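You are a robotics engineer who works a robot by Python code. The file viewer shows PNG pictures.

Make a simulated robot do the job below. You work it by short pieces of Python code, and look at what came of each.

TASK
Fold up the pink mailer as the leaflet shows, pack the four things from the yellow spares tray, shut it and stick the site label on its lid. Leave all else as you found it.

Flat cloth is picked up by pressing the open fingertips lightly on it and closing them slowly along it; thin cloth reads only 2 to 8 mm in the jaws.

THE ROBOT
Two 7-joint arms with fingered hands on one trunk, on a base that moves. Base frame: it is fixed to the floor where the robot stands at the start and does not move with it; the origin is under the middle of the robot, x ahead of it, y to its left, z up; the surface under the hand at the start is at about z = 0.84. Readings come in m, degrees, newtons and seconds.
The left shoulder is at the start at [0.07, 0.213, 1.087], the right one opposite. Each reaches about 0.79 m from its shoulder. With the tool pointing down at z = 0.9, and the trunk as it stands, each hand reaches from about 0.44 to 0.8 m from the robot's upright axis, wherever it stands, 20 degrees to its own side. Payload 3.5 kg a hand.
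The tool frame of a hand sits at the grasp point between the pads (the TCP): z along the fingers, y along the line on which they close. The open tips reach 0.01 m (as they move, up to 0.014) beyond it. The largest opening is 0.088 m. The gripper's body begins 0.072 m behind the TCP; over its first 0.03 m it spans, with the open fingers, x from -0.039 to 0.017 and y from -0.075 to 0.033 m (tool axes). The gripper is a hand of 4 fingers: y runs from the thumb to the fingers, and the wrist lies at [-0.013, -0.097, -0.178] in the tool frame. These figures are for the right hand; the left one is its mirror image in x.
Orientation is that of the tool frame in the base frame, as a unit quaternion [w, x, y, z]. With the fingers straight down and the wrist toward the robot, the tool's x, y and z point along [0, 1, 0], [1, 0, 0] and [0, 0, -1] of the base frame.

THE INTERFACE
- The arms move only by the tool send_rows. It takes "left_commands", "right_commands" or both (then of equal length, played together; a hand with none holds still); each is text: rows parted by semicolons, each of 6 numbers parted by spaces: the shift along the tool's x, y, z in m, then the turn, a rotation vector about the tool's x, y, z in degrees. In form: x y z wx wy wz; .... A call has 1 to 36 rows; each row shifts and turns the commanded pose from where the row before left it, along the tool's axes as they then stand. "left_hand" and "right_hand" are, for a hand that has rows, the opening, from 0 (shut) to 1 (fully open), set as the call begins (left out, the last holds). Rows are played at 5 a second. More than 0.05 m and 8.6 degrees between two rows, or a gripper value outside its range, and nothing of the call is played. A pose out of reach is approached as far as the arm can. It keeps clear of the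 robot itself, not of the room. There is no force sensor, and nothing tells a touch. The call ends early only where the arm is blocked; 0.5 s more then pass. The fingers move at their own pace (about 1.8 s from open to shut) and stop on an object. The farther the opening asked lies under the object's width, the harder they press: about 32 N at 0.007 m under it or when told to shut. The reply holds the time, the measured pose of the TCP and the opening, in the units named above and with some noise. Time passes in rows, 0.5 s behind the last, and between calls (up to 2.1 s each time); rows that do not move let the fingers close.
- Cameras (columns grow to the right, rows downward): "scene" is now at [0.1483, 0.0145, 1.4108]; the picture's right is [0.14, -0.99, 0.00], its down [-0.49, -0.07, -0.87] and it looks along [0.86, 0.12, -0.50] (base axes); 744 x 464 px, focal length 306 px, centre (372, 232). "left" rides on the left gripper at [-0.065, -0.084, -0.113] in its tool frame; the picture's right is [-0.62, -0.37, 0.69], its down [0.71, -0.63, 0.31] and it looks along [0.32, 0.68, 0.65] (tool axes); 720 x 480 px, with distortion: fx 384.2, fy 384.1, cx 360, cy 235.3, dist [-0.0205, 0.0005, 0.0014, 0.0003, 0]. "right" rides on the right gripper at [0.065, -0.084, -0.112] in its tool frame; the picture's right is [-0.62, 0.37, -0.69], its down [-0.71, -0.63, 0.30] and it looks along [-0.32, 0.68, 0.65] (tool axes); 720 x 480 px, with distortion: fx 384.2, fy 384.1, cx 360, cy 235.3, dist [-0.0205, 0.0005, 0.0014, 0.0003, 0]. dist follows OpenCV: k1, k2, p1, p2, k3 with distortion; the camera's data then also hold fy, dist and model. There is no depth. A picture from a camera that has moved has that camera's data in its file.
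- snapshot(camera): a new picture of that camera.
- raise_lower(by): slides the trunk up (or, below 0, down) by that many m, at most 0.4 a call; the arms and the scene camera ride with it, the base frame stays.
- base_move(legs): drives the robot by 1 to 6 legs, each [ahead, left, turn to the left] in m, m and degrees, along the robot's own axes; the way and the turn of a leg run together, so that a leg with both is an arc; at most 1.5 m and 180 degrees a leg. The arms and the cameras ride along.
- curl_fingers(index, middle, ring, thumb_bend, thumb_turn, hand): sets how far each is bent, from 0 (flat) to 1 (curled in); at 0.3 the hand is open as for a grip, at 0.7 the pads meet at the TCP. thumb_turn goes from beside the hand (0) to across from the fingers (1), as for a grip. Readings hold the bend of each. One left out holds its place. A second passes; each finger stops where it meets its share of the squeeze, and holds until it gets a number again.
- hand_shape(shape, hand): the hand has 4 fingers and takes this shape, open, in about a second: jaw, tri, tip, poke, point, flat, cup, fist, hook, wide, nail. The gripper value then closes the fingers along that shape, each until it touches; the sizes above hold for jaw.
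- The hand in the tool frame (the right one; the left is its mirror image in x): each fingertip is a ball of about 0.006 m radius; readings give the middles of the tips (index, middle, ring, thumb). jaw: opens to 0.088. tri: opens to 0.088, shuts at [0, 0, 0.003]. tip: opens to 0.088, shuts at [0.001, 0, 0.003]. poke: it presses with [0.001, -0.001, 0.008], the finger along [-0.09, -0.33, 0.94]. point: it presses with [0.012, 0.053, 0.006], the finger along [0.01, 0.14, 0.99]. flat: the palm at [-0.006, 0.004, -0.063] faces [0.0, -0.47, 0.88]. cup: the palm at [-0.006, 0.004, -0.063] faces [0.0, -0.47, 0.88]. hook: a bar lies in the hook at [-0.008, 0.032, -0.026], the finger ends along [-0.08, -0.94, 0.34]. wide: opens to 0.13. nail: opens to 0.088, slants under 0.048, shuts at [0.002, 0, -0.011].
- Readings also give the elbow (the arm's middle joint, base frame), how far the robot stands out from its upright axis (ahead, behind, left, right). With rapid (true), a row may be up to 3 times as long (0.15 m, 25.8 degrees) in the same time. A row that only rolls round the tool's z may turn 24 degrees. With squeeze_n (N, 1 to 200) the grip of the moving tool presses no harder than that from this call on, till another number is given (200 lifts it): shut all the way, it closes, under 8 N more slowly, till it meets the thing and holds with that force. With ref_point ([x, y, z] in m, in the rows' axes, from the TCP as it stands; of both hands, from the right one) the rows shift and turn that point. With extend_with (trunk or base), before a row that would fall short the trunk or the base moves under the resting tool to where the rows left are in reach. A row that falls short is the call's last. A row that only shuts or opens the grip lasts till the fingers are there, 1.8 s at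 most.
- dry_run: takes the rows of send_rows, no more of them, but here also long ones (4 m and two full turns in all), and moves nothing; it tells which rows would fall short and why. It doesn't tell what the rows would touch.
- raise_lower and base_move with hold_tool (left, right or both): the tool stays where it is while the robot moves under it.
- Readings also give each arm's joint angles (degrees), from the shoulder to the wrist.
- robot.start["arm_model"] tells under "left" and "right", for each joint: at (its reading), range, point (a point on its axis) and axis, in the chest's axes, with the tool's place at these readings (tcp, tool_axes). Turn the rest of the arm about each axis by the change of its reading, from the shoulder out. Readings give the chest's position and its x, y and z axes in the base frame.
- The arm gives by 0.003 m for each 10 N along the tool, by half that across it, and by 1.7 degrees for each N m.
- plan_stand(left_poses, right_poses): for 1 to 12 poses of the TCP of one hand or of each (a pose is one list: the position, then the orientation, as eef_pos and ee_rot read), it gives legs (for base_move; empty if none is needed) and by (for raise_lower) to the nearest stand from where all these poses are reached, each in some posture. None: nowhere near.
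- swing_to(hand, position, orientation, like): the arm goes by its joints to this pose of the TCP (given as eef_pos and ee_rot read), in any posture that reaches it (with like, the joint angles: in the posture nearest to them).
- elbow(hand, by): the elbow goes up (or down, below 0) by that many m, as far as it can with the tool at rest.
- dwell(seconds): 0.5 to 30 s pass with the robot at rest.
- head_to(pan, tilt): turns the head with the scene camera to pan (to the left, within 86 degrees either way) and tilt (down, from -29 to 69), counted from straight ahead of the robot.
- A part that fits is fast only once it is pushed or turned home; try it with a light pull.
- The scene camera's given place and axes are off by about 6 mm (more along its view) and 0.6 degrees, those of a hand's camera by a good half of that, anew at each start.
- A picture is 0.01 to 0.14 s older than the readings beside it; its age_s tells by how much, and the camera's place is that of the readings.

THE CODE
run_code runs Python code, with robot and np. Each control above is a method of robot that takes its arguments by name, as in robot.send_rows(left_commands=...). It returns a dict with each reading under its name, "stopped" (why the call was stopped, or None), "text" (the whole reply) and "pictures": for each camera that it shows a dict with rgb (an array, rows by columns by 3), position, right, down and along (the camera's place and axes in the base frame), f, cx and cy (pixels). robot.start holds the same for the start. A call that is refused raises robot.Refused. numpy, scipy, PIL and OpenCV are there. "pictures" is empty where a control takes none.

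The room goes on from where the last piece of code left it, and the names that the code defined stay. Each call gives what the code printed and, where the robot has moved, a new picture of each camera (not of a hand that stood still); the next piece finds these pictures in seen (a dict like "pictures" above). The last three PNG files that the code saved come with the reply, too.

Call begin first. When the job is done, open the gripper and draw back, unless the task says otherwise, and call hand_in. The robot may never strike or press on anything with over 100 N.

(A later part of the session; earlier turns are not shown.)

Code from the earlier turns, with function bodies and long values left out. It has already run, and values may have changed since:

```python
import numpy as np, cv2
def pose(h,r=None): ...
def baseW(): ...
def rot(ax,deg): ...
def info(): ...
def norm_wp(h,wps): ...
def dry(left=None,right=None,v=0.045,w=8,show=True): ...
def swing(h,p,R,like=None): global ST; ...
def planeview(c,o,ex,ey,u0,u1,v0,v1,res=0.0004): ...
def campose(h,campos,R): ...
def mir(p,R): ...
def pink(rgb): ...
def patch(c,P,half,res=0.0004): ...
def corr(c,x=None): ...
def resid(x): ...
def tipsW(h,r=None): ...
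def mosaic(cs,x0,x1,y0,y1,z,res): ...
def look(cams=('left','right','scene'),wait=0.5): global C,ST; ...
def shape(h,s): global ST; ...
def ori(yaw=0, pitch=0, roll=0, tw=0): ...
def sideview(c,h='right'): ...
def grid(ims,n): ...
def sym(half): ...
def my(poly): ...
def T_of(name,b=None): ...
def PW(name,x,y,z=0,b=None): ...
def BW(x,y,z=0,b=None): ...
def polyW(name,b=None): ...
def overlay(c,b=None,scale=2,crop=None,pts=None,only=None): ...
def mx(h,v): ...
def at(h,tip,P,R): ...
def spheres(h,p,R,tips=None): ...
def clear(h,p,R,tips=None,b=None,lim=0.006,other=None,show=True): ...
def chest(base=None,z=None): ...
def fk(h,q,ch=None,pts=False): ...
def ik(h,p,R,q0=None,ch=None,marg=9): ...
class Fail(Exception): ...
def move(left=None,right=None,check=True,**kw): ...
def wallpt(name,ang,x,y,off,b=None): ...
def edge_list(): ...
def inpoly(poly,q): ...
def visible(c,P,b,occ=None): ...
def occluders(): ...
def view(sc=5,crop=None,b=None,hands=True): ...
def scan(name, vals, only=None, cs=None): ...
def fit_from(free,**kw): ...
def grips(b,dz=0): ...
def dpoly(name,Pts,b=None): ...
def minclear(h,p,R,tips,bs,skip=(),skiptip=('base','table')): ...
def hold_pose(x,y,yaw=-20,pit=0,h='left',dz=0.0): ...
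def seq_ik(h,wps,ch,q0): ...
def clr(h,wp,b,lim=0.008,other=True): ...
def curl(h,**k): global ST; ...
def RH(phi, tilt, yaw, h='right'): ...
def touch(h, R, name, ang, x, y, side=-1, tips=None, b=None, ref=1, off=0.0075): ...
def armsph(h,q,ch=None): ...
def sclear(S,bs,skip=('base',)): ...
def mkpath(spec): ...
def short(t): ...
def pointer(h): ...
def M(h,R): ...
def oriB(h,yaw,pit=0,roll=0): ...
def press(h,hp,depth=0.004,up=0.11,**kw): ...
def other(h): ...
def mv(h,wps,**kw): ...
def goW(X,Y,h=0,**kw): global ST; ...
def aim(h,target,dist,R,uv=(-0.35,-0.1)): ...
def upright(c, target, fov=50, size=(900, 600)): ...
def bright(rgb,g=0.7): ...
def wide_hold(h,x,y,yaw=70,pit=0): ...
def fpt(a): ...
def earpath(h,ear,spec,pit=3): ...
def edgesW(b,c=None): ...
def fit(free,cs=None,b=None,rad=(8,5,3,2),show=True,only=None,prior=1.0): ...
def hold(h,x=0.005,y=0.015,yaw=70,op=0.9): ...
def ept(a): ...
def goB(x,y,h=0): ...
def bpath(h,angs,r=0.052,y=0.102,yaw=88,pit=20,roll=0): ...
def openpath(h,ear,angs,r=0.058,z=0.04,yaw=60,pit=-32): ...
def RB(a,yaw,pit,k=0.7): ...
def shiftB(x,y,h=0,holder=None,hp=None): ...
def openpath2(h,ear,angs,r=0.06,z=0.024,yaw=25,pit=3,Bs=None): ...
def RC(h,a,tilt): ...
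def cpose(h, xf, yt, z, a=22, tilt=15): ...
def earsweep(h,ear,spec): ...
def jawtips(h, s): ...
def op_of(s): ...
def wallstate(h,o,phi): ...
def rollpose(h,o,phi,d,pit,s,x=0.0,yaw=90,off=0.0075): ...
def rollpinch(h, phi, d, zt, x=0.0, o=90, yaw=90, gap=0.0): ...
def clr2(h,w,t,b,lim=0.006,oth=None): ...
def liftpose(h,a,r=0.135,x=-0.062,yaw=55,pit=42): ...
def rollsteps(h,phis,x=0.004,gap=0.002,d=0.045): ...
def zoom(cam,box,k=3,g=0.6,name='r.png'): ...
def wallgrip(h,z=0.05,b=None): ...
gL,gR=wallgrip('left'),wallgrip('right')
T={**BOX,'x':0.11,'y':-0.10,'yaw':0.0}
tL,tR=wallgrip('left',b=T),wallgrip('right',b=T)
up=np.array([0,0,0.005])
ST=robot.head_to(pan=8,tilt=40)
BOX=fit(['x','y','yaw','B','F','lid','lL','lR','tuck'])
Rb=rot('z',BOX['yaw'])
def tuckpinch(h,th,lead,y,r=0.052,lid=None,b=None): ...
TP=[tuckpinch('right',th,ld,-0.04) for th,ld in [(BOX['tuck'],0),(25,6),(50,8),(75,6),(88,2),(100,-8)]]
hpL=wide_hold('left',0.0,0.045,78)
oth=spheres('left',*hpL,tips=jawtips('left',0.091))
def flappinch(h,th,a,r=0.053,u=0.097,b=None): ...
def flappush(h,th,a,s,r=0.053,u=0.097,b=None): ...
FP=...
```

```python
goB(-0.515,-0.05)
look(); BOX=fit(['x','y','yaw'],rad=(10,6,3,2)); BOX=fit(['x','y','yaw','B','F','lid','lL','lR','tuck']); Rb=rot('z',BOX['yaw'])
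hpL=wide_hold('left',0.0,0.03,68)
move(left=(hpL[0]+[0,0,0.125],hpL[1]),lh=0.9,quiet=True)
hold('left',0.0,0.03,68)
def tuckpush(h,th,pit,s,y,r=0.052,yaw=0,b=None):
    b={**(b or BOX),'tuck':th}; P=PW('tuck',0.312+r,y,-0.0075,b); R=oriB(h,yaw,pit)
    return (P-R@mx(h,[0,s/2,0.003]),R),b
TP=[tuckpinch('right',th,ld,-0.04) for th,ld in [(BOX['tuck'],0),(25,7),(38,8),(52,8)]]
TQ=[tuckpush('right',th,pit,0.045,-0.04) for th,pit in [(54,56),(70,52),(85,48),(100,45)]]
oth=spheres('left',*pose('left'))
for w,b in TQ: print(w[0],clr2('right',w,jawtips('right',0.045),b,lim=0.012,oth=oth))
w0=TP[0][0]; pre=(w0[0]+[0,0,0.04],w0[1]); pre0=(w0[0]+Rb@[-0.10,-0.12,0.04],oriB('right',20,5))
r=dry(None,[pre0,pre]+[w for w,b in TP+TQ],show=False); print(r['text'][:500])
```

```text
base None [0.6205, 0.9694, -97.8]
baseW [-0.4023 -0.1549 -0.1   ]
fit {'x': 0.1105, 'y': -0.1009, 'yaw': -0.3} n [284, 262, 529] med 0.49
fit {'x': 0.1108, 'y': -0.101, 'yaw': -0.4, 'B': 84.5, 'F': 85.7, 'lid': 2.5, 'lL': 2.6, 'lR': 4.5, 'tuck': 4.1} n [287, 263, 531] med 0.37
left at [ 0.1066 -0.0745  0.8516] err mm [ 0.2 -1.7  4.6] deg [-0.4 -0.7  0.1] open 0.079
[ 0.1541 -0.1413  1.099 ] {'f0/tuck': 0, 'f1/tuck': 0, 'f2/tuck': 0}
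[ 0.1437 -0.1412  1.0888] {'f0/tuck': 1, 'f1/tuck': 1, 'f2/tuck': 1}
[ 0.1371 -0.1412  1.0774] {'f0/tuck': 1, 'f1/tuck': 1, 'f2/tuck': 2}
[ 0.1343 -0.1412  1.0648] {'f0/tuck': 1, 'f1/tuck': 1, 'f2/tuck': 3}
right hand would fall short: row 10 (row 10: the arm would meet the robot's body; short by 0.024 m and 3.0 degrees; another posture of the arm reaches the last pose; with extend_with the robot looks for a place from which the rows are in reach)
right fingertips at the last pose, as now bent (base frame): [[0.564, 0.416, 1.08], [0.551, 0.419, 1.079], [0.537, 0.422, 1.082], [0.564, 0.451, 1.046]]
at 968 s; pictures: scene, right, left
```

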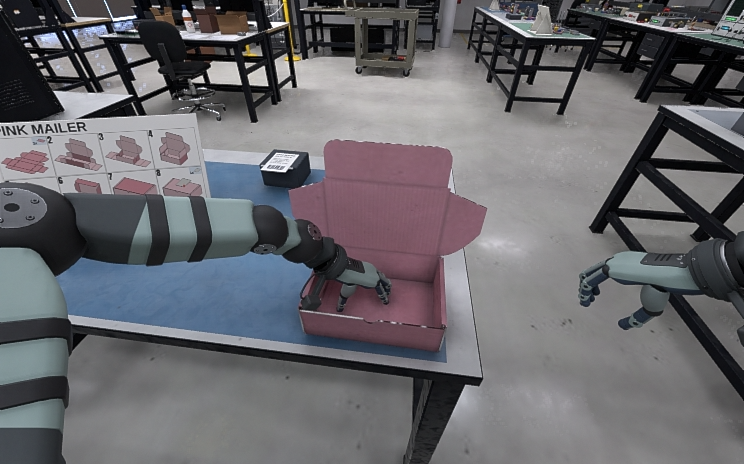

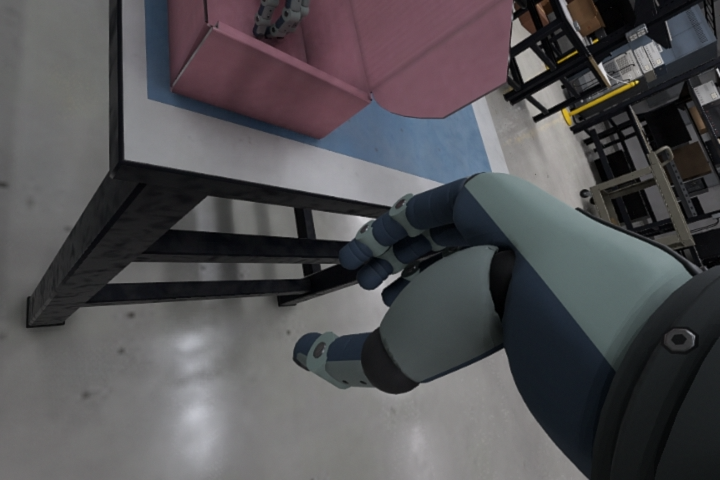

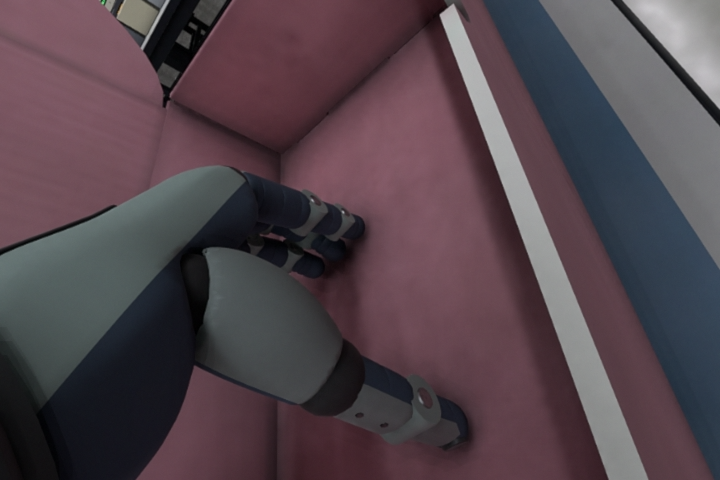

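```python
for y in (-0.06,-0.075):
    TP=[tuckpinch('right',th,ld,y) for th,ld in [(BOX['tuck'],2),(25,7),(38,8),(52,8)]]
    TQ=[tuckpush('right',th,pit,0.045,y) for th,pit in [(54,56),(70,52),(85,48),(100,45)]]
    w0=TP[0][0]; pre=(w0[0]+Rb@[0,-0.145-y,0.0],w0[1]); pre0=(pre[0]+Rb@[-0.03,-0.10,0.0],oriB('right',15,5))
    r=dry(None,[pre0,pre]+[w for w,b in TP+TQ],show=False); print(y,short(r['text']))
    print(clr2('right',pre,jawtips('right',0.045),BOX,lim=0.02),clr2('right',pre0,jawtips('right',0.045),BOX,lim=0.02))
print([(q,float(e)) for q,e in seq_ik('right',[pre0,pre]+[w for w,b in TP+TQ],chest(),ST['right_joint angles'])])
```

```text
-0.06 every row is in reach
{} {}
-0.075 every row is in reach
{} {}
[(array([153.,  26.,  44.,  79.,  49., -32., -45.]), 0.0), (array([146.,   3.,  45.,  61.,  57., -35., -28.]), 0.0), (array([143.,  -9.,  43.,  50.,  57., -41., -24.]), 0.0), (array([152.,   5.,  54.,  92.,  55.,   5.,  -3.]), 0.0), (array([154.,   4.,  53., 106.,  57.,  25.,  10.]), 0.0), (array([152.,  -4.,  50., 114.,  69.,  43.,  31.]), 0.0), (array([152.,  -6.,  50., 116.,  72.,  43.,  36.]), 0.0), (array([153.,  -4.,  52., 118.,  71.,  39.,  34.]), 0.0), (array([153.,  -3.,  53., 119.,  69.,  36.,  32.]), 0.0), (array([152.,  -2.,  54., 119.,  68.,  34.,  31.]), 0.0)]
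at 968 s; pictures: scene
```

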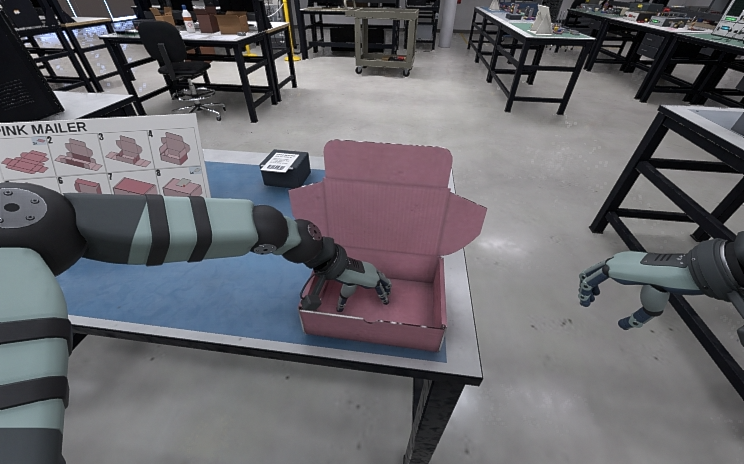

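```python
y=-0.06
TP=[tuckpinch('right',th,ld,y) for th,ld in [(BOX['tuck'],2),(25,7),(38,8),(52,8)]]
TQ=[tuckpush('right',th,pit,0.045,y) for th,pit in [(54,56),(70,52),(85,48),(100,45)]]
w0=TP[0][0]; pre=(w0[0]+Rb@[0,-0.145-y,0.0],w0[1]); pre0=(pre[0]+Rb@[-0.03,-0.10,0.0],oriB('right',15,5))
mv('right',[pre0,pre],rh=0.4,quiet=True); mv('right',[w0],v=0.015)
mv('right',[w0],rh=0.0,hold=5,squeeze_n=12,quiet=True); print(ST['right_opening'])
mv('right',[w for w,b in TP[1:]],v=0.005,w=4)
look(); b=fit(['x','y','yaw','B','lid','tuck'],b=TP[-1][1],rad=(12,8,5,3,2)); view(b=b); print(ST['right_fingertips'])
```

```text
left at [ 0.1075 -0.0719  0.8522] err mm [1.1 0.9 5.2] deg [-0.7 -0.9  0.3] open 0.078
left at [ 0.1076 -0.0721  0.8524] err mm [1.2 0.7 5.4] deg [-0.9 -0.8  0.3] open 0.0776
right at [ 0.2049 -0.1617  1.1327] err mm [ 1.4 -0.1  0.3] deg [ 0.2 -0.  -0.1] open 0.0337
left at [ 0.1075 -0.0722  0.8521] err mm [1.2 0.6 5.1] deg [-0.6 -0.7  0.3] open 0.0752
0.0001
left at [ 0.1073 -0.0724  0.8521] err mm [0.9 0.4 5.1] deg [-0.5 -0.5  0.1] open 0.0792
right at [ 0.1604 -0.1623  1.1185] err mm [-2.6 -0.9  5.3] deg [ 0.  -0.6  0.4] open 0.0001
fit {'x': 0.1103, 'y': -0.1007, 'yaw': -0.8, 'B': 85.7, 'lid': 2.9, 'tuck': 40.9} n [183, 49, 143] med 0.50
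[[0.0057, 0.0066, 0.0036], [-0.0098, 0.0043, 0.0037], [-0.0234, 0.0055, 0.001], [-0.0002, -0.0053, 0.0026]]
at 980 s; pictures: scene, right, s.png, h.png
```

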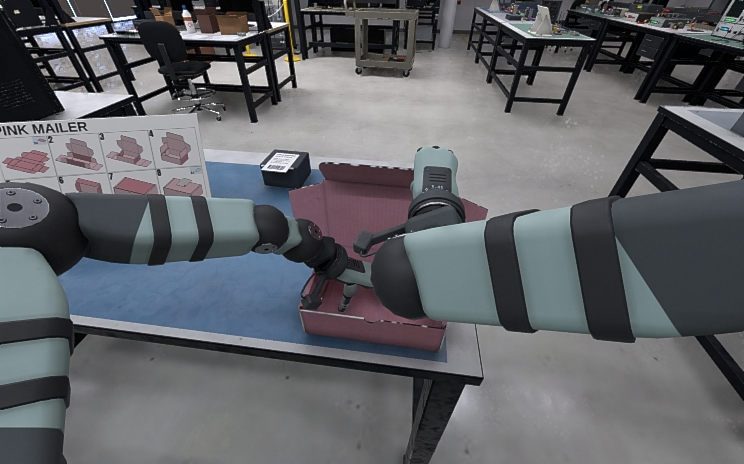

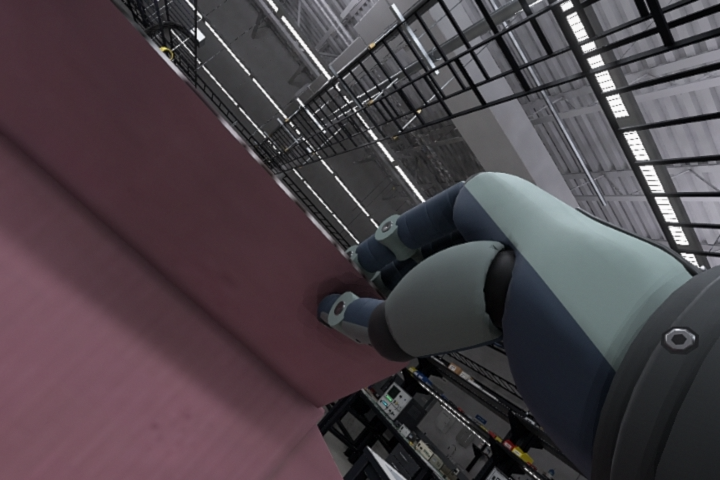

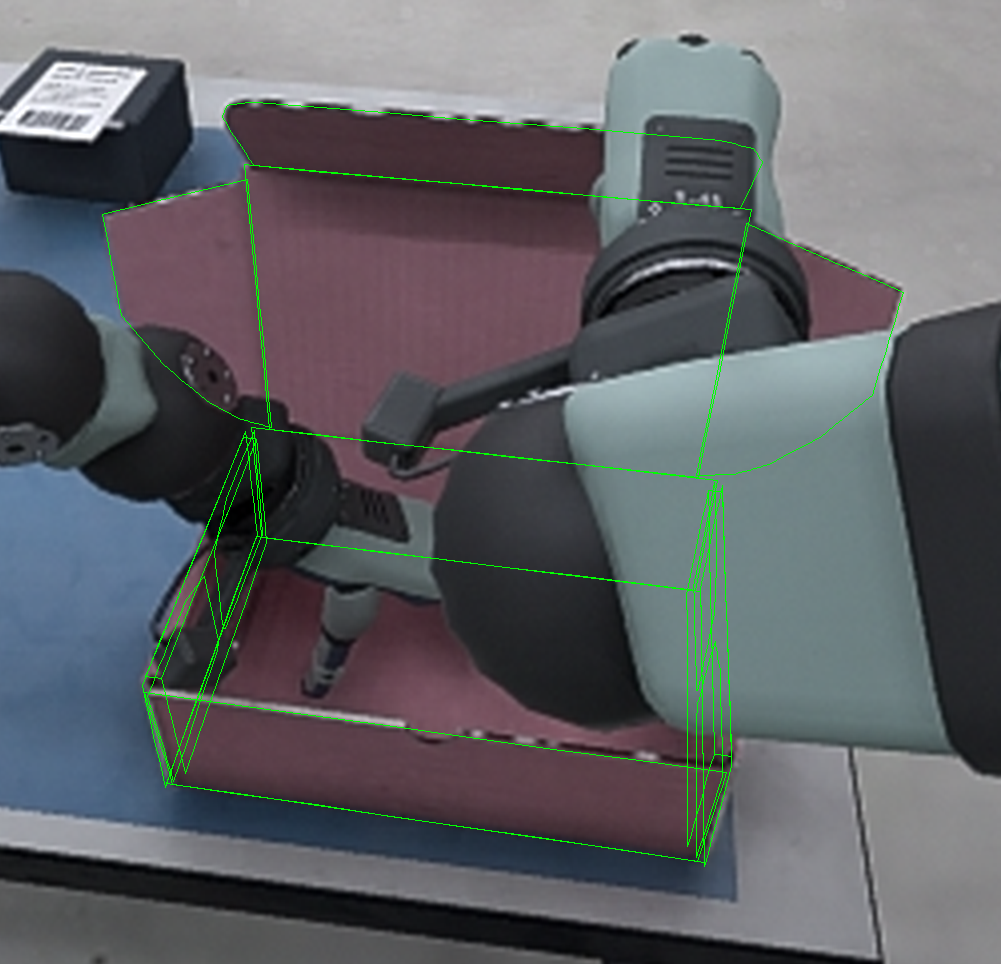

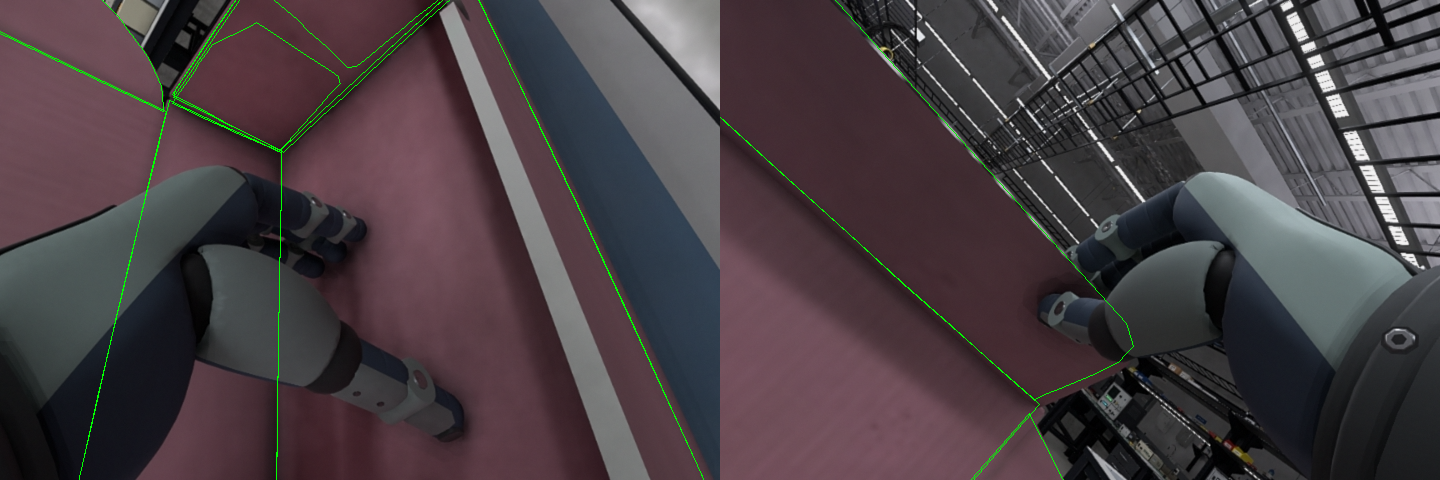

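```python
dz=np.array([0.001,0,-0.003])
w,b=tuckpinch('right',68,-6,y); mv('right',[(w[0]+dz,w[1])],v=0.004,w=4)
look(); b=fit(['x','y','yaw','lid','tuck'],b={**b,'tuck':62},rad=(12,8,5,3,2))
w,_=tuckpush('right',68,58,0.026,y); mv('right',[(w[0]+dz,w[1])],rh=op_of(0.026),v=0.008,squeeze_n=200,quiet=True)
w,_=tuckpush('right',70,56,0.040,y); mv('right',[(w[0]+dz,w[1])],rh=op_of(0.040),v=0.009,quiet=True)
look(); b=fit(['x','y','yaw','lid','tuck'],b=b,rad=(12,8,5,3,2))
TQ=[tuckpush('right',th,pit,0.040,y) for th,pit in [(85,52),(100,48)]]
mv('right',[(w[0]+dz,w[1]) for w,_ in TQ],v=0.004,w=4)
look(); b=fit(['x','y','yaw','lid','tuck'],b={**b,'tuck':97},rad=(12,8,5,3,2)); view(b=b); print(ST['right_fingertips'])
```

```text
left at [ 0.1072 -0.0721  0.8518] err mm [0.8 0.7 4.8] deg [-0.6 -0.3  0.2] open 0.0771
right at [ 0.1547 -0.1622  1.1021] err mm [-1.3 -0.9  4.1] deg [-0.3 -0.4  0.4] open 0.0001
fit {'x': 0.1104, 'y': -0.1009, 'yaw': -0.8, 'lid': 1.3, 'tuck': 64.7} n [182, 84, 65] med 0.46
left at [ 0.1073 -0.072   0.8518] err mm [0.9 0.9 4.8] deg [-0.6 -0.3  0.2] open 0.0771
right at [ 0.1505 -0.1609  1.0987] err mm [-1.8  0.4  4.9] deg [-0.1 -0.4  0.3] open 0.0
left at [ 0.1074 -0.0721  0.8518] err mm [1.  0.8 4.8] deg [-0.6 -0.3  0.2] open 0.0771
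fit {'x': 0.1108, 'y': -0.1011, 'yaw': -0.7, 'lid': -2.3, 'tuck': 110.4} n [173, 16, 88] med 0.54
left at [ 0.1073 -0.0721  0.8518] err mm [0.9 0.8 4.8] deg [-0.6 -0.3  0.2] open 0.0771
right at [ 0.136  -0.1602  1.0655] err mm [-1.6  1.   2.8] deg [-0.1 -0.3  0.1] open 0.0282
fit {'x': 0.1107, 'y': -0.1017, 'yaw': -0.7, 'lid': 20.2, 'tuck': 41.2} n [184, 43, 96] med 0.57
[[0.0053, 0.0198, 0.0044], [-0.0089, 0.0193, 0.003], [-0.0235, 0.0211, 0.0001], [0.0, -0.0198, 0.0017]]
at 987 s; pictures: scene, right, s.png, h.png
```

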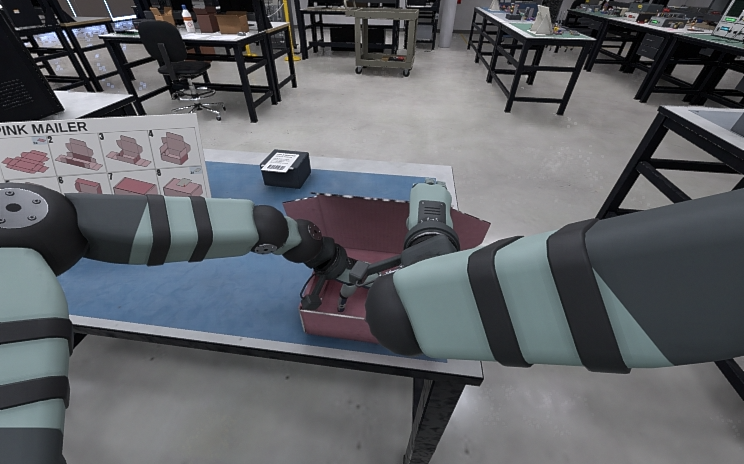

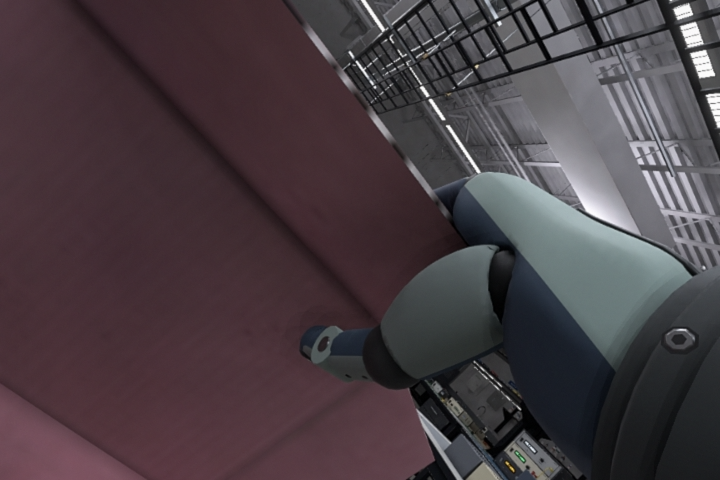

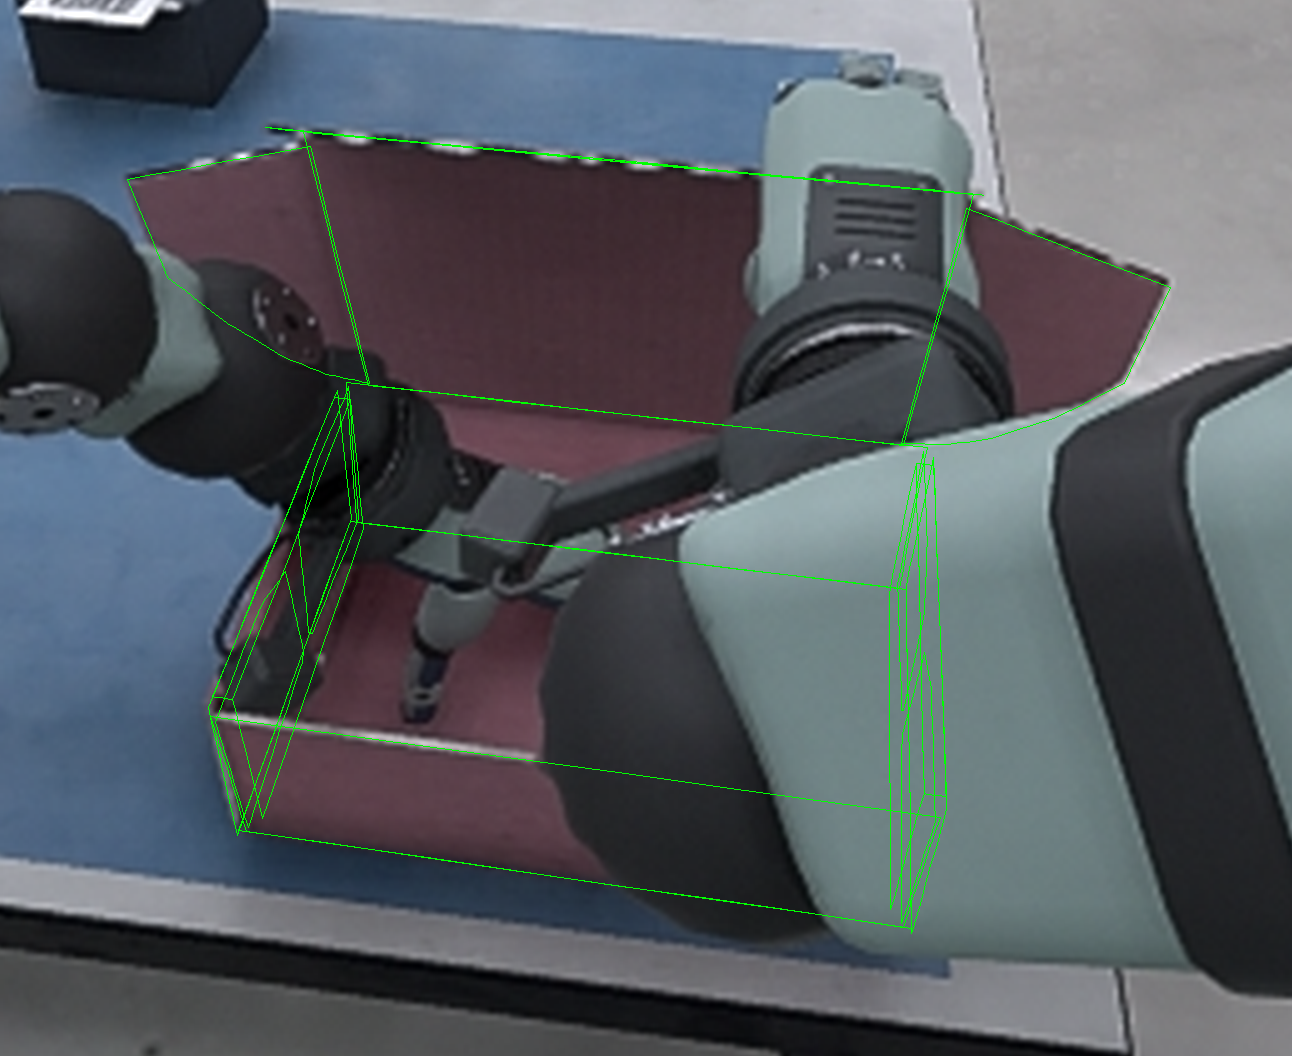

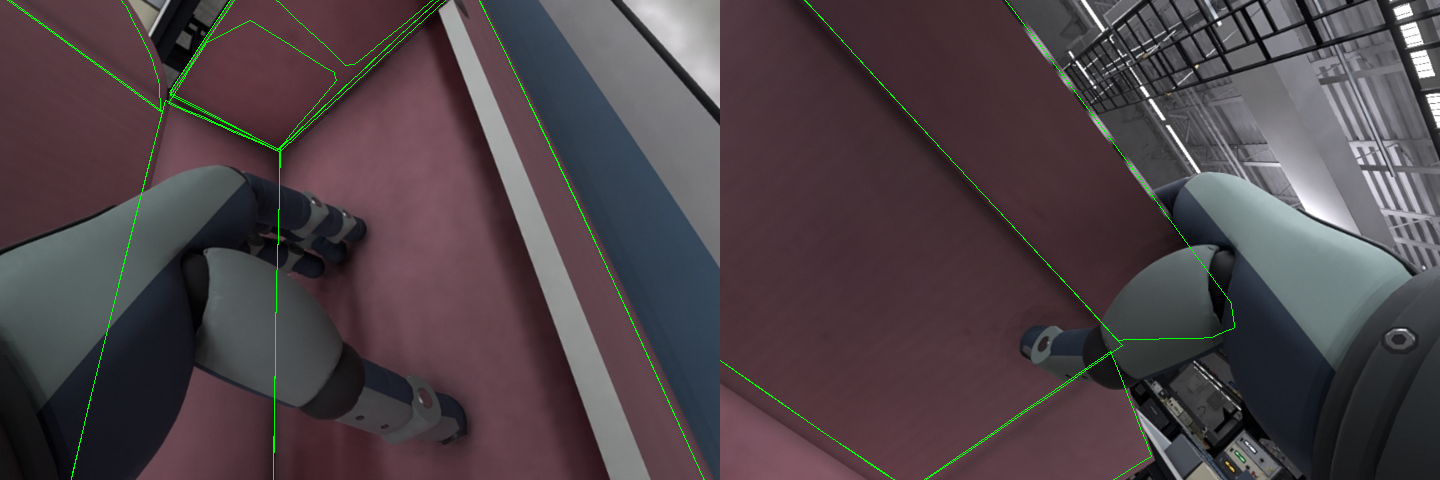

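```python
ws=[tuckpush('right',th,pit,0.040,y)[0] for th,pit in [(85,50),(65,48),(45,42),(25,32)]]
mv('right',ws,v=0.008,quiet=True)
look(); BOX=fit(['x','y','yaw','lid','tuck'],b={**b,'tuck':25,'lid':3},rad=(14,10,6,3,2)); view(hands=True); Rb=rot('z',BOX['yaw'])
def tuckpinch(h,th,lead,y,r=0.052,lid=None,b=None,tw=0):
    b={**(b or BOX),'tuck':th}
    if lid is not None: b['lid']=lid
    P=PW('tuck',0.312+r,y,0,b); pit=b['B']+b['lid']-90+th+lead
    return at(h,(0,0,0.003),P,rot('z',BOX['yaw'])@M(h,ori(0,pit)@rot('y',tw))),b
oth=spheres('left',*pose('left'))
for tw in (30,45):
    TP=[tuckpinch('right',th,ld,-0.06,tw=tw,lid=2,r=0.055) for th,ld in [(BOX['tuck'],2),(45,8),(65,8),(85,5),(102,0)]]
    print(tw,TP[-1][0][1][:,2].round(2),[clr2('right',w,jawtips('right',0.015),b,lim=0.012,oth=oth) for w,b in TP[::2]])
    print([(q,float(e)) for q,e in seq_ik('right',[w for w,b in TP],chest(),ST['right_joint angles'])])
```

```text
left at [ 0.1075 -0.0721  0.8517] err mm [1.1 0.7 4.7] deg [-0.6 -0.3  0.2] open 0.0772
fit {'x': 0.1109, 'y': -0.1029, 'yaw': -0.6, 'lid': 7.1, 'tuck': 34.9} n [168, 44, 308] med 0.47
30 [0.86 0.49 0.13] [{'f0/tuck': 0, 'f1/tuck': 1, 'f2/tuck': 1, 'thumb/tuck': 0}, {'f0/tuck': 0, 'f1/tuck': 1, 'f2/tuck': 2, 'thumb/tuck': 0}, {'wrist/F': 7, 'cam/F': 7, 'wrist/eFR': 9, 'f0/tuck': 0, 'f1/tuck': 1, 'f2/tuck': 1, 'thumb/tuck': 0, 'wrist/oR': 6, 'wrist/sR': 7}]
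[(array([145.,  28.,  57., 108.,  29.,  21.,  -5.]), 0.0), (array([142.,  31.,  52., 118.,  15.,  44., -19.]), 0.0), (array([126.,  28.,  38., 121., -60.,  58., -88.]), 0.0), (array([  94.,   31.,   58.,  114.,  -80.,   34., -130.]), 0.0), (array([  80.,   31.,   67.,  106.,  -80.,   15., -136.]), 0.0)]
45 [0.71 0.7  0.1 ] [{'f0/tuck': 0, 'f1/tuck': 1, 'f2/tuck': 1, 'thumb/tuck': 0}, {'f0/tuck': 0, 'f1/tuck': 1, 'f2/tuck': 2, 'thumb/tuck': 0}, {'cam/F': 8, 'f0/tuck': 0, 'f1/tuck': 1, 'f2/tuck': 1, 'thumb/tuck': 0}]
[(array([138.,  38.,  56., 109.,  12.,  20., -13.]), 0.0), (array([131.,  41.,  53., 116., -10.,  34., -37.]), 0.0), (array([114.,  40.,  51., 117., -50.,  35., -82.]), 0.0), (array([ 100.,   36.,   51.,  109.,  -72.,   21., -105.]), 0.0), (array([  91.,   32.,   53.,   99.,  -80.,    9., -112.]), 0.0)]
at 990 s; pictures: scene, right, s.png, h.png
```

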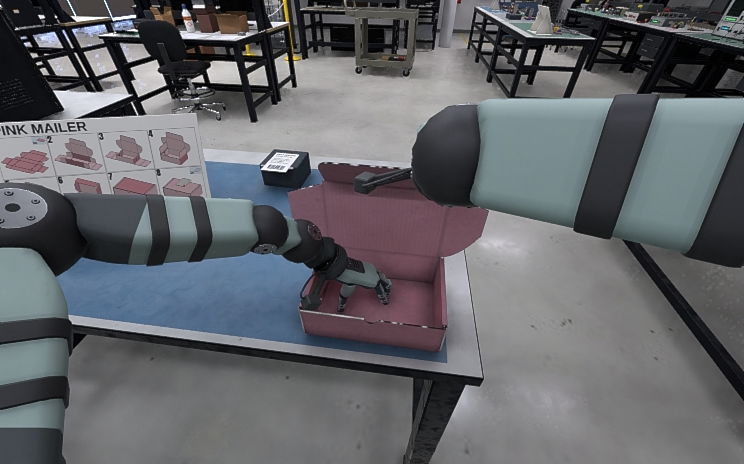

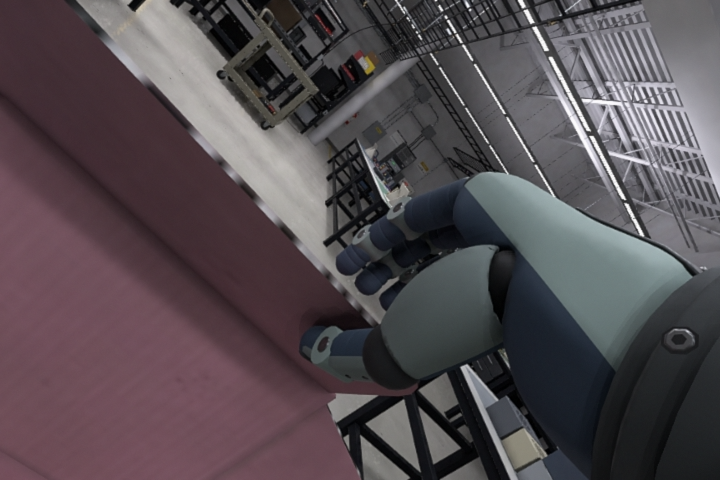

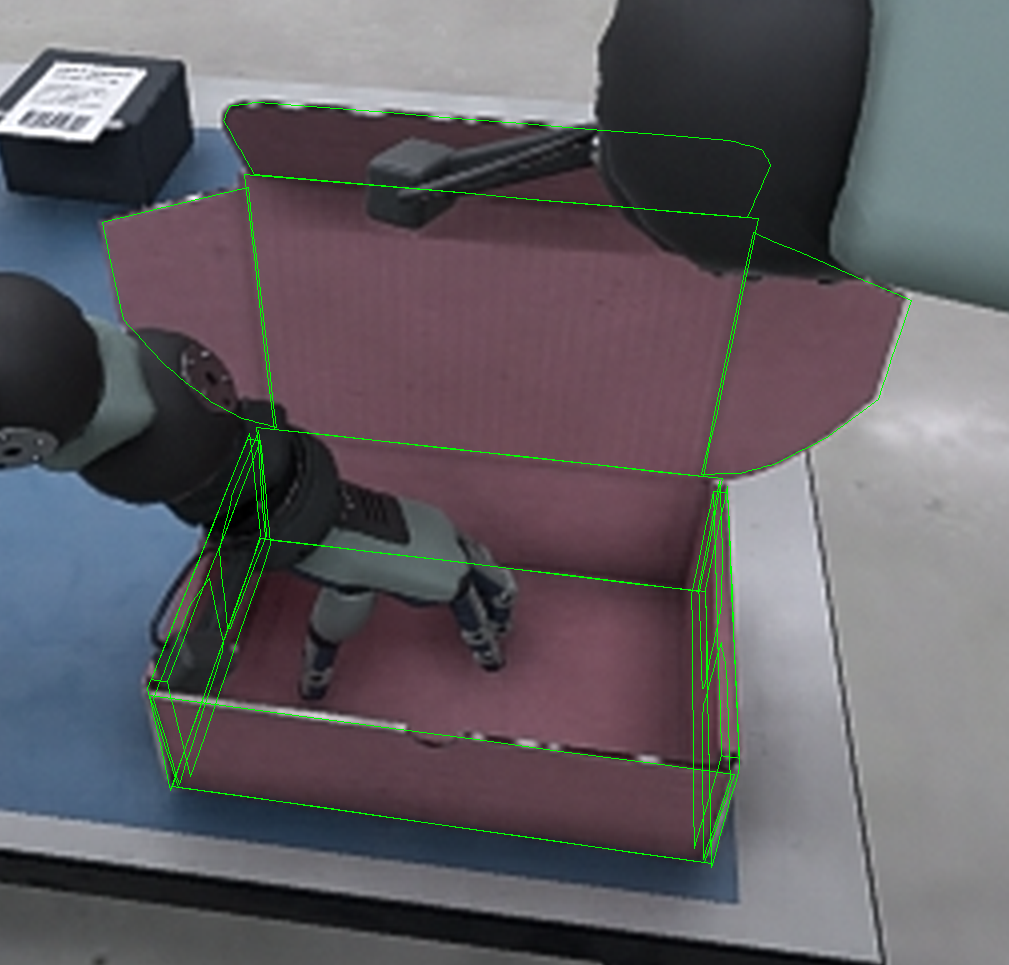

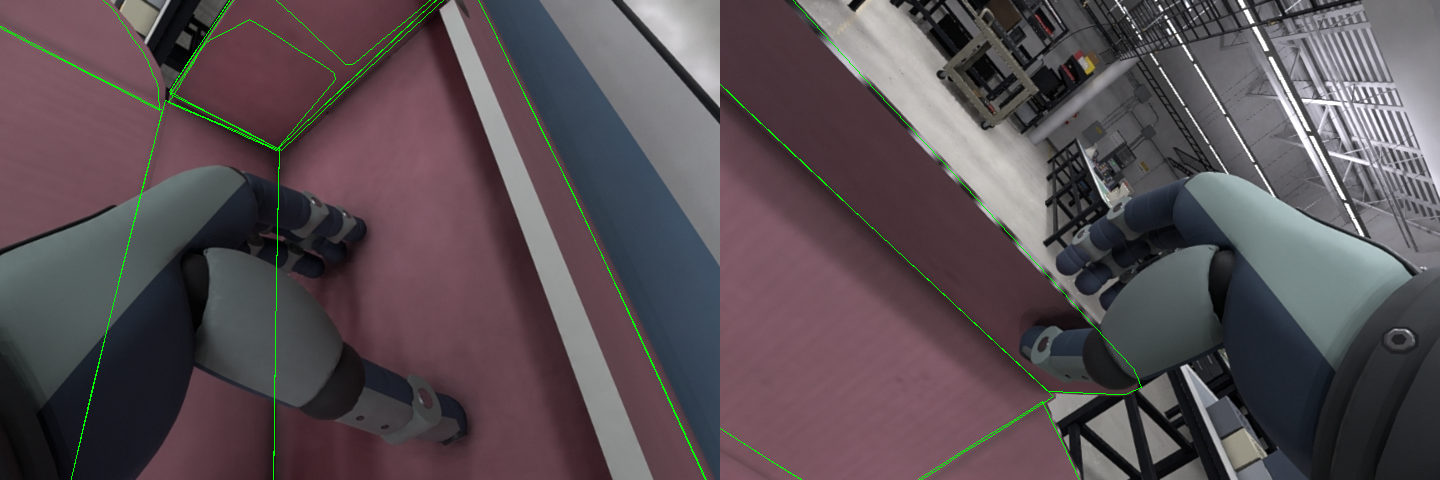

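```python
BOX['y']=-0.1013
for tw in (45,55):
    TP=[tuckpinch('right',BOX['tuck'],2,-0.06,tw=tw,r=0.055)]+[tuckpinch('right',th,ld,-0.06,tw=tw,lid=l,r=0.055) for th,ld,l in [(50,8,4),(68,8,2),(86,3,1),(103,-8,1)]]
    r=dry(None,[w for w,b in TP],show=False); print(tw,short(r['text']), clr2('right',TP[-1][0],jawtips('right',0.015),TP[-1][1],lim=0.025,oth=oth))
```

```text
45 every row is in reach {'f0/tuck': 1, 'f1/tuck': 0, 'f2/tuck': -2, 'thumb/tuck': 0}
55 every row is in reach {'f0/tuck': 1, 'f1/tuck': -1, 'f2/tuck': -2, 'thumb/tuck': 0}
at 990 s; pictures: scene
```

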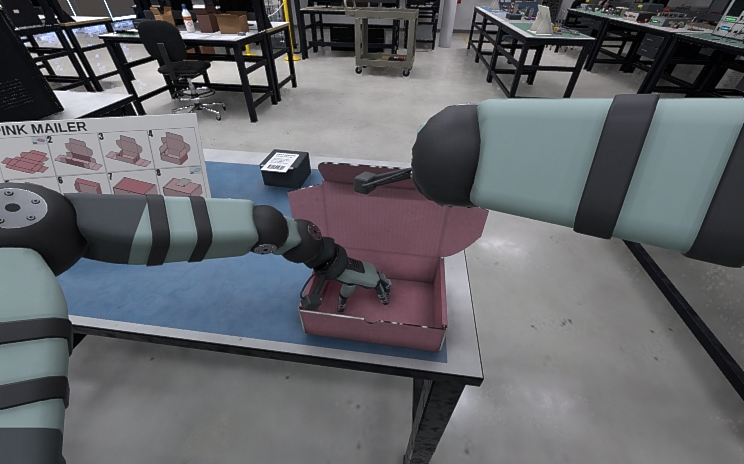

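```python
tw=45
TP=[tuckpinch('right',BOX['tuck'],2,-0.06,tw=tw,r=0.054)]+[tuckpinch('right',th,ld,-0.06,tw=tw,lid=l,r=0.054) for th,ld,l in [(50,8,4),(68,8,2),(86,3,1),(103,-6,1)]]
w0=tuckpinch('right',BOX['tuck'],2,-0.06,tw=0,r=0.054)[0]
mv('right',[w0,TP[0][0]],v=0.008,w=6)
mv('right',[TP[0][0]],rh=0.0,hold=4,squeeze_n=12,quiet=True)
mv('right',[(w[0]+[0,0,-0.002],w[1]) for w,b in TP[1:]],v=0.005,w=4)
look(); b=fit(['x','y','yaw','lid','tuck'],b={**TP[-1][1],'tuck':98},rad=(12,8,5,3,2)); view(b=b); info()
```

```text
left at [ 0.1074 -0.0745  0.8514] err mm [ 1.1 -1.7  4.4] deg [-0.6 -0.3  0.2] open 0.0772
right at [ 0.1578 -0.164   1.1224] err mm [-0.6 -0.1 -0.3] deg [-0.2  0.   0.1] open 0.0286
left at [ 0.1074 -0.0745  0.8514] err mm [ 1.1 -1.7  4.4] deg [-0.6 -0.3  0.2] open 0.0772
left at [ 0.1073 -0.0745  0.8514] err mm [ 1.  -1.7  4.4] deg [-0.6 -0.3  0.2] open 0.0772
right at [ 0.1525 -0.1644  1.0699] err mm [-0.5 -0.6  2.8] deg [ 0.1 -0.5  0.1] open 0.0
fit {'x': 0.1104, 'y': -0.1016, 'yaw': -0.6, 'lid': -1.5, 'tuck': 101.6} n [179, 114, 349] med 0.49
t 1000.0 base [-0.4023 -0.1549 -0.1   ] chest z 1.0506 stopped None
left [ 0.1073 -0.0745  0.8514] x [0.93 0.37 0.  ] y [ 0.37 -0.93  0.01] z [ 0.01 -0.01 -1.  ] open 0.0772 jaw J [122.5, 31.4, 45.5, 101.5, 19.1, -18.6, -78.7] elb [-0.1   0.2   1.17]
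right [ 0.1523 -0.1648  1.0699] x [-0.7   0.71 -0.04] y [-0.05 -0.    1.  ] z [0.71 0.7  0.04] open 0.0 jaw J [92.3, 34.0, 54.7, 103.3, -76.0, 12.4, -110.6] elb [-0.07 -0.51  1.04]
at 1000 s; pictures: scene, right, s.png, h.png
```

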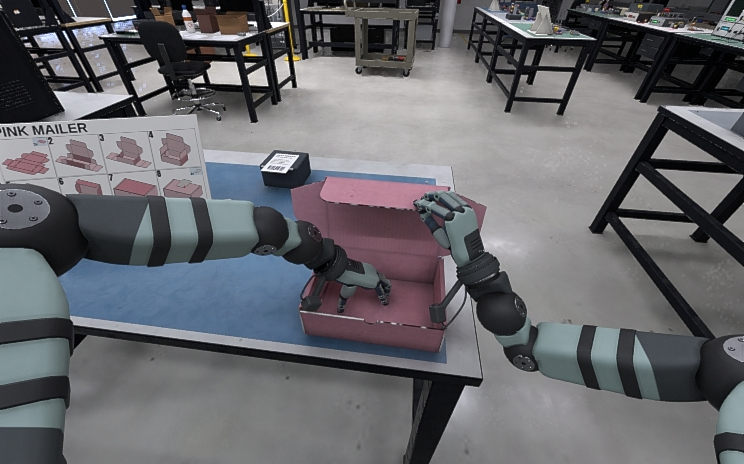

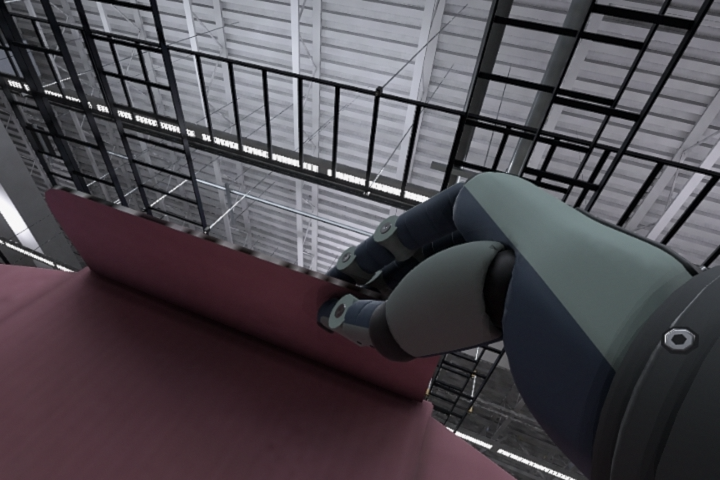

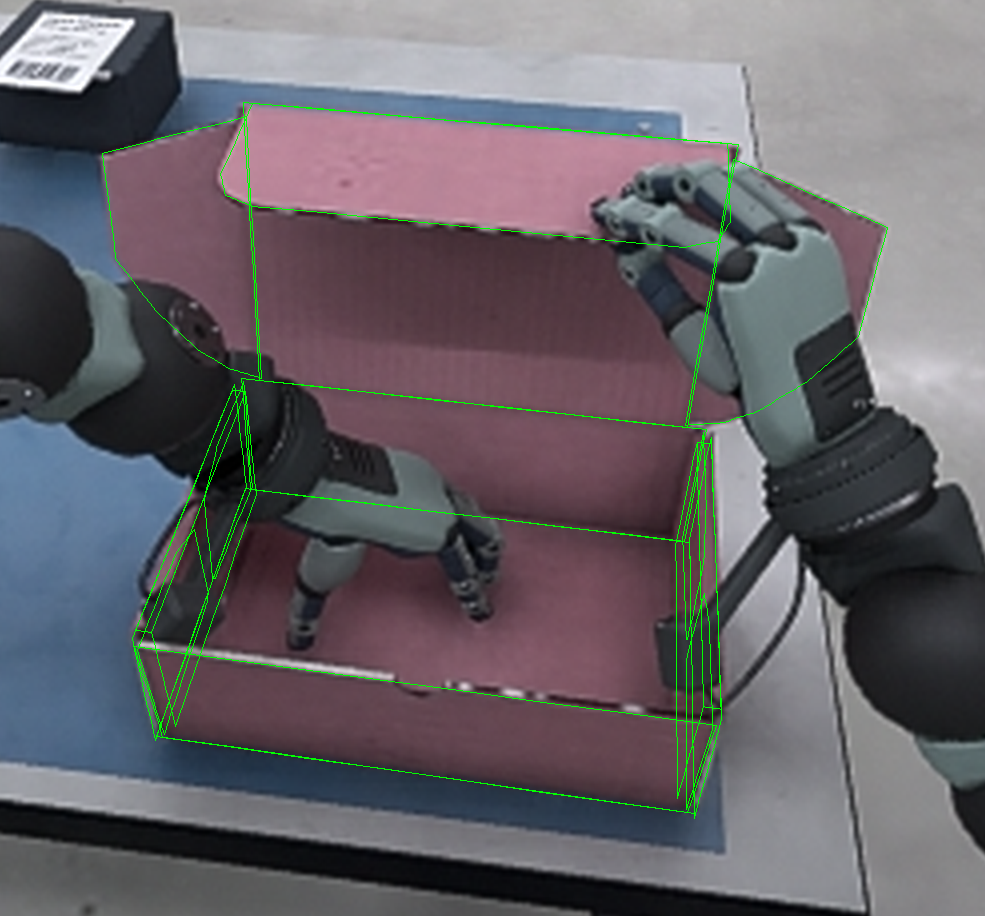

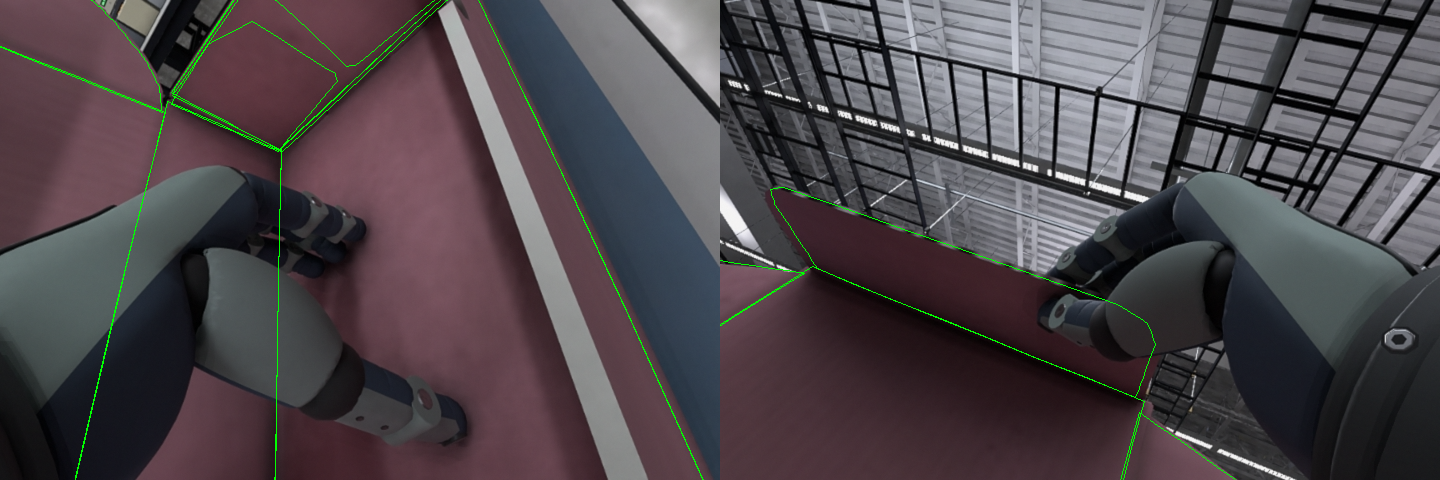

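```python
TB=[tuckpinch('right',th,ld,-0.06,tw=45,lid=l,r=0.054)[0] for th,ld,l in [(86,0,0),(68,0,0)]]
mv('right',TB,v=0.006,w=5,quiet=True)
mv('right',[TB[-1]],rh=0.42,squeeze_n=200,hold=3,quiet=True)
p,R=TB[-1]; mv('right',[(p-R[:,2]*0.07,R)],v=0.015,quiet=True)
look(); BOX=fit(['x','y','yaw','B','lid','tuck','lR','lL'],b={**BOX,'tuck':66,'lid':0},rad=(12,8,5,3,2)); view(hands=False); Rb=rot('z',BOX['yaw'])
def RCl(h,a,tilt,b): return Rb@rot('y',90-b['B']-b['lid'])@Rb.T@RC(h,a,tilt)
def flappinch(h,th,a,r=0.053,u=0.097,b=None,tilt=0):
    k='lL' if h=='left' else 'lR'; sg=1 if h=='left' else -1; b={**(b or BOX),k:th}
    return at(h,(0,0,0.003),PW(k,0.1565+u,sg*(0.11+r),0,b),RCl(h,a,tilt,b)),b
for tilt in (0,25):
  FP=[flappinch('right',th,a,tilt=tilt) for th,a in [(5,-5),(25,-32),(50,-58),(68,-73),(85,-85)]]
  print([clr2('right',w,jawtips('right',0.015),b,lim=0.02,oth=oth) for w,b in FP[::2]])
  for bx,by in [(-0.515,-0.05),(-0.53,0.03),(-0.53,0.10),(-0.56,0.10)]:
    p=BW(bx,by); ch=chest((p[0],p[1],BOX['yaw']))
    o2=seq_ik('right',[w for w,b in FP],ch,[80,56,82,83,4,-45,-27]); oL=seq_ik('left',[hpL],ch,ST['left_joint angles'])
    print(tilt,bx,by,[float(e) for q,e in o2+oL],o2[0][0],o2[-1][0])
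```

```text
left at [ 0.1075 -0.0746  0.8514] err mm [ 1.1 -1.7  4.4] deg [-0.6 -0.3  0.2] open 0.0772
left at [ 0.1075 -0.0746  0.8514] err mm [ 1.1 -1.7  4.4] deg [-0.6 -0.3  0.2] open 0.0772
left at [ 0.1076 -0.0747  0.8514] err mm [ 1.2 -1.8  4.4] deg [-0.6 -0.3  0.2] open 0.0772
fit {'x': 0.1104, 'y': -0.1034, 'yaw': -0.6, 'B': 72.8, 'lid': 20.4, 'tuck': 58.8, 'lR': 10.8, 'lL': 6.3} n [165, 112, 319] med 0.56
[{'f0/lR': 0, 'f1/lR': 1, 'f2/lR': 1, 'thumb/lR': 0}, {'f0/lR': 0, 'f1/lR': 0, 'f2/lR': 0, 'thumb/lR': 0}, {'f0/lR': 0, 'f1/lR': 1, 'f2/lR': 1, 'thumb/lR': 0}]
0 -0.515 -0.05 [0.0, 0.0, 0.0, 0.0, 18.5, 0.0] [79. 58. 93. 98. -6. -9. -8.] [  25.  -19.  135.  107.  -80.    9. -135.]
0 -0.53 0.03 [0.0, 0.0, 0.0, 0.0, 0.6, 0.0] [ 79.  63.  94.  88.  -6. -23.  -7.] [  28.  -14.  143.  113.  -80.   17. -139.]
0 -0.53 0.1 [0.0, 0.0, 0.0, 0.0, 13.4, 0.0] [ 78.  66.  96.  79.  -6. -36.  -6.] [  28.    4.  143.  119.  -80.   29. -130.]
0 -0.56 0.1 [0.0, 0.0, 0.0, 0.0, 7.8, 0.0] [ 78.  59.  98.  69.  -3. -39.  -7.] [  33.    5.  143.  111.  -80.   32. -125.]
[{'f0/lR': 0, 'f1/lR': 1, 'f2/lR': 1, 'thumb/lR': 0}, {'f0/lR': 1, 'f1/lR': 0, 'f2/lR': -1, 'thumb/lR': 0}, {'f0/lR': 0, 'f1/lR': 1, 'f2/lR': 1, 'thumb/lR': 0}]
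25 -0.515 -0.05 [0.0, 0.0, 0.0, 0.0, 9.9, 0.0] [ 99.  57.  87.  99.  21.  -4. -13.] [144. -19.  47. 105.  80.   4. 127.]
25 -0.53 0.03 [0.0, 0.0, 0.0, 0.0, 0.0, 0.0] [100.  62.  86.  90.  22. -18. -19.] [142. -10.  41. 112.  80.  14. 128.]
25 -0.53 0.1 [0.0, 0.0, 0.0, 0.0, 0.0, 0.0] [101.  66.  84.  81.  23. -29. -24.] [142.   3.  37. 119.  80.  24. 125.]
25 -0.56 0.1 [0.0, 0.0, 0.0, 0.0, 0.0, 0.0] [102.  59.  81.  71.  21. -33. -23.] [138.   6.  39. 111.  80.  27. 117.]
at 1006 s; pictures: scene, right, s.png
```

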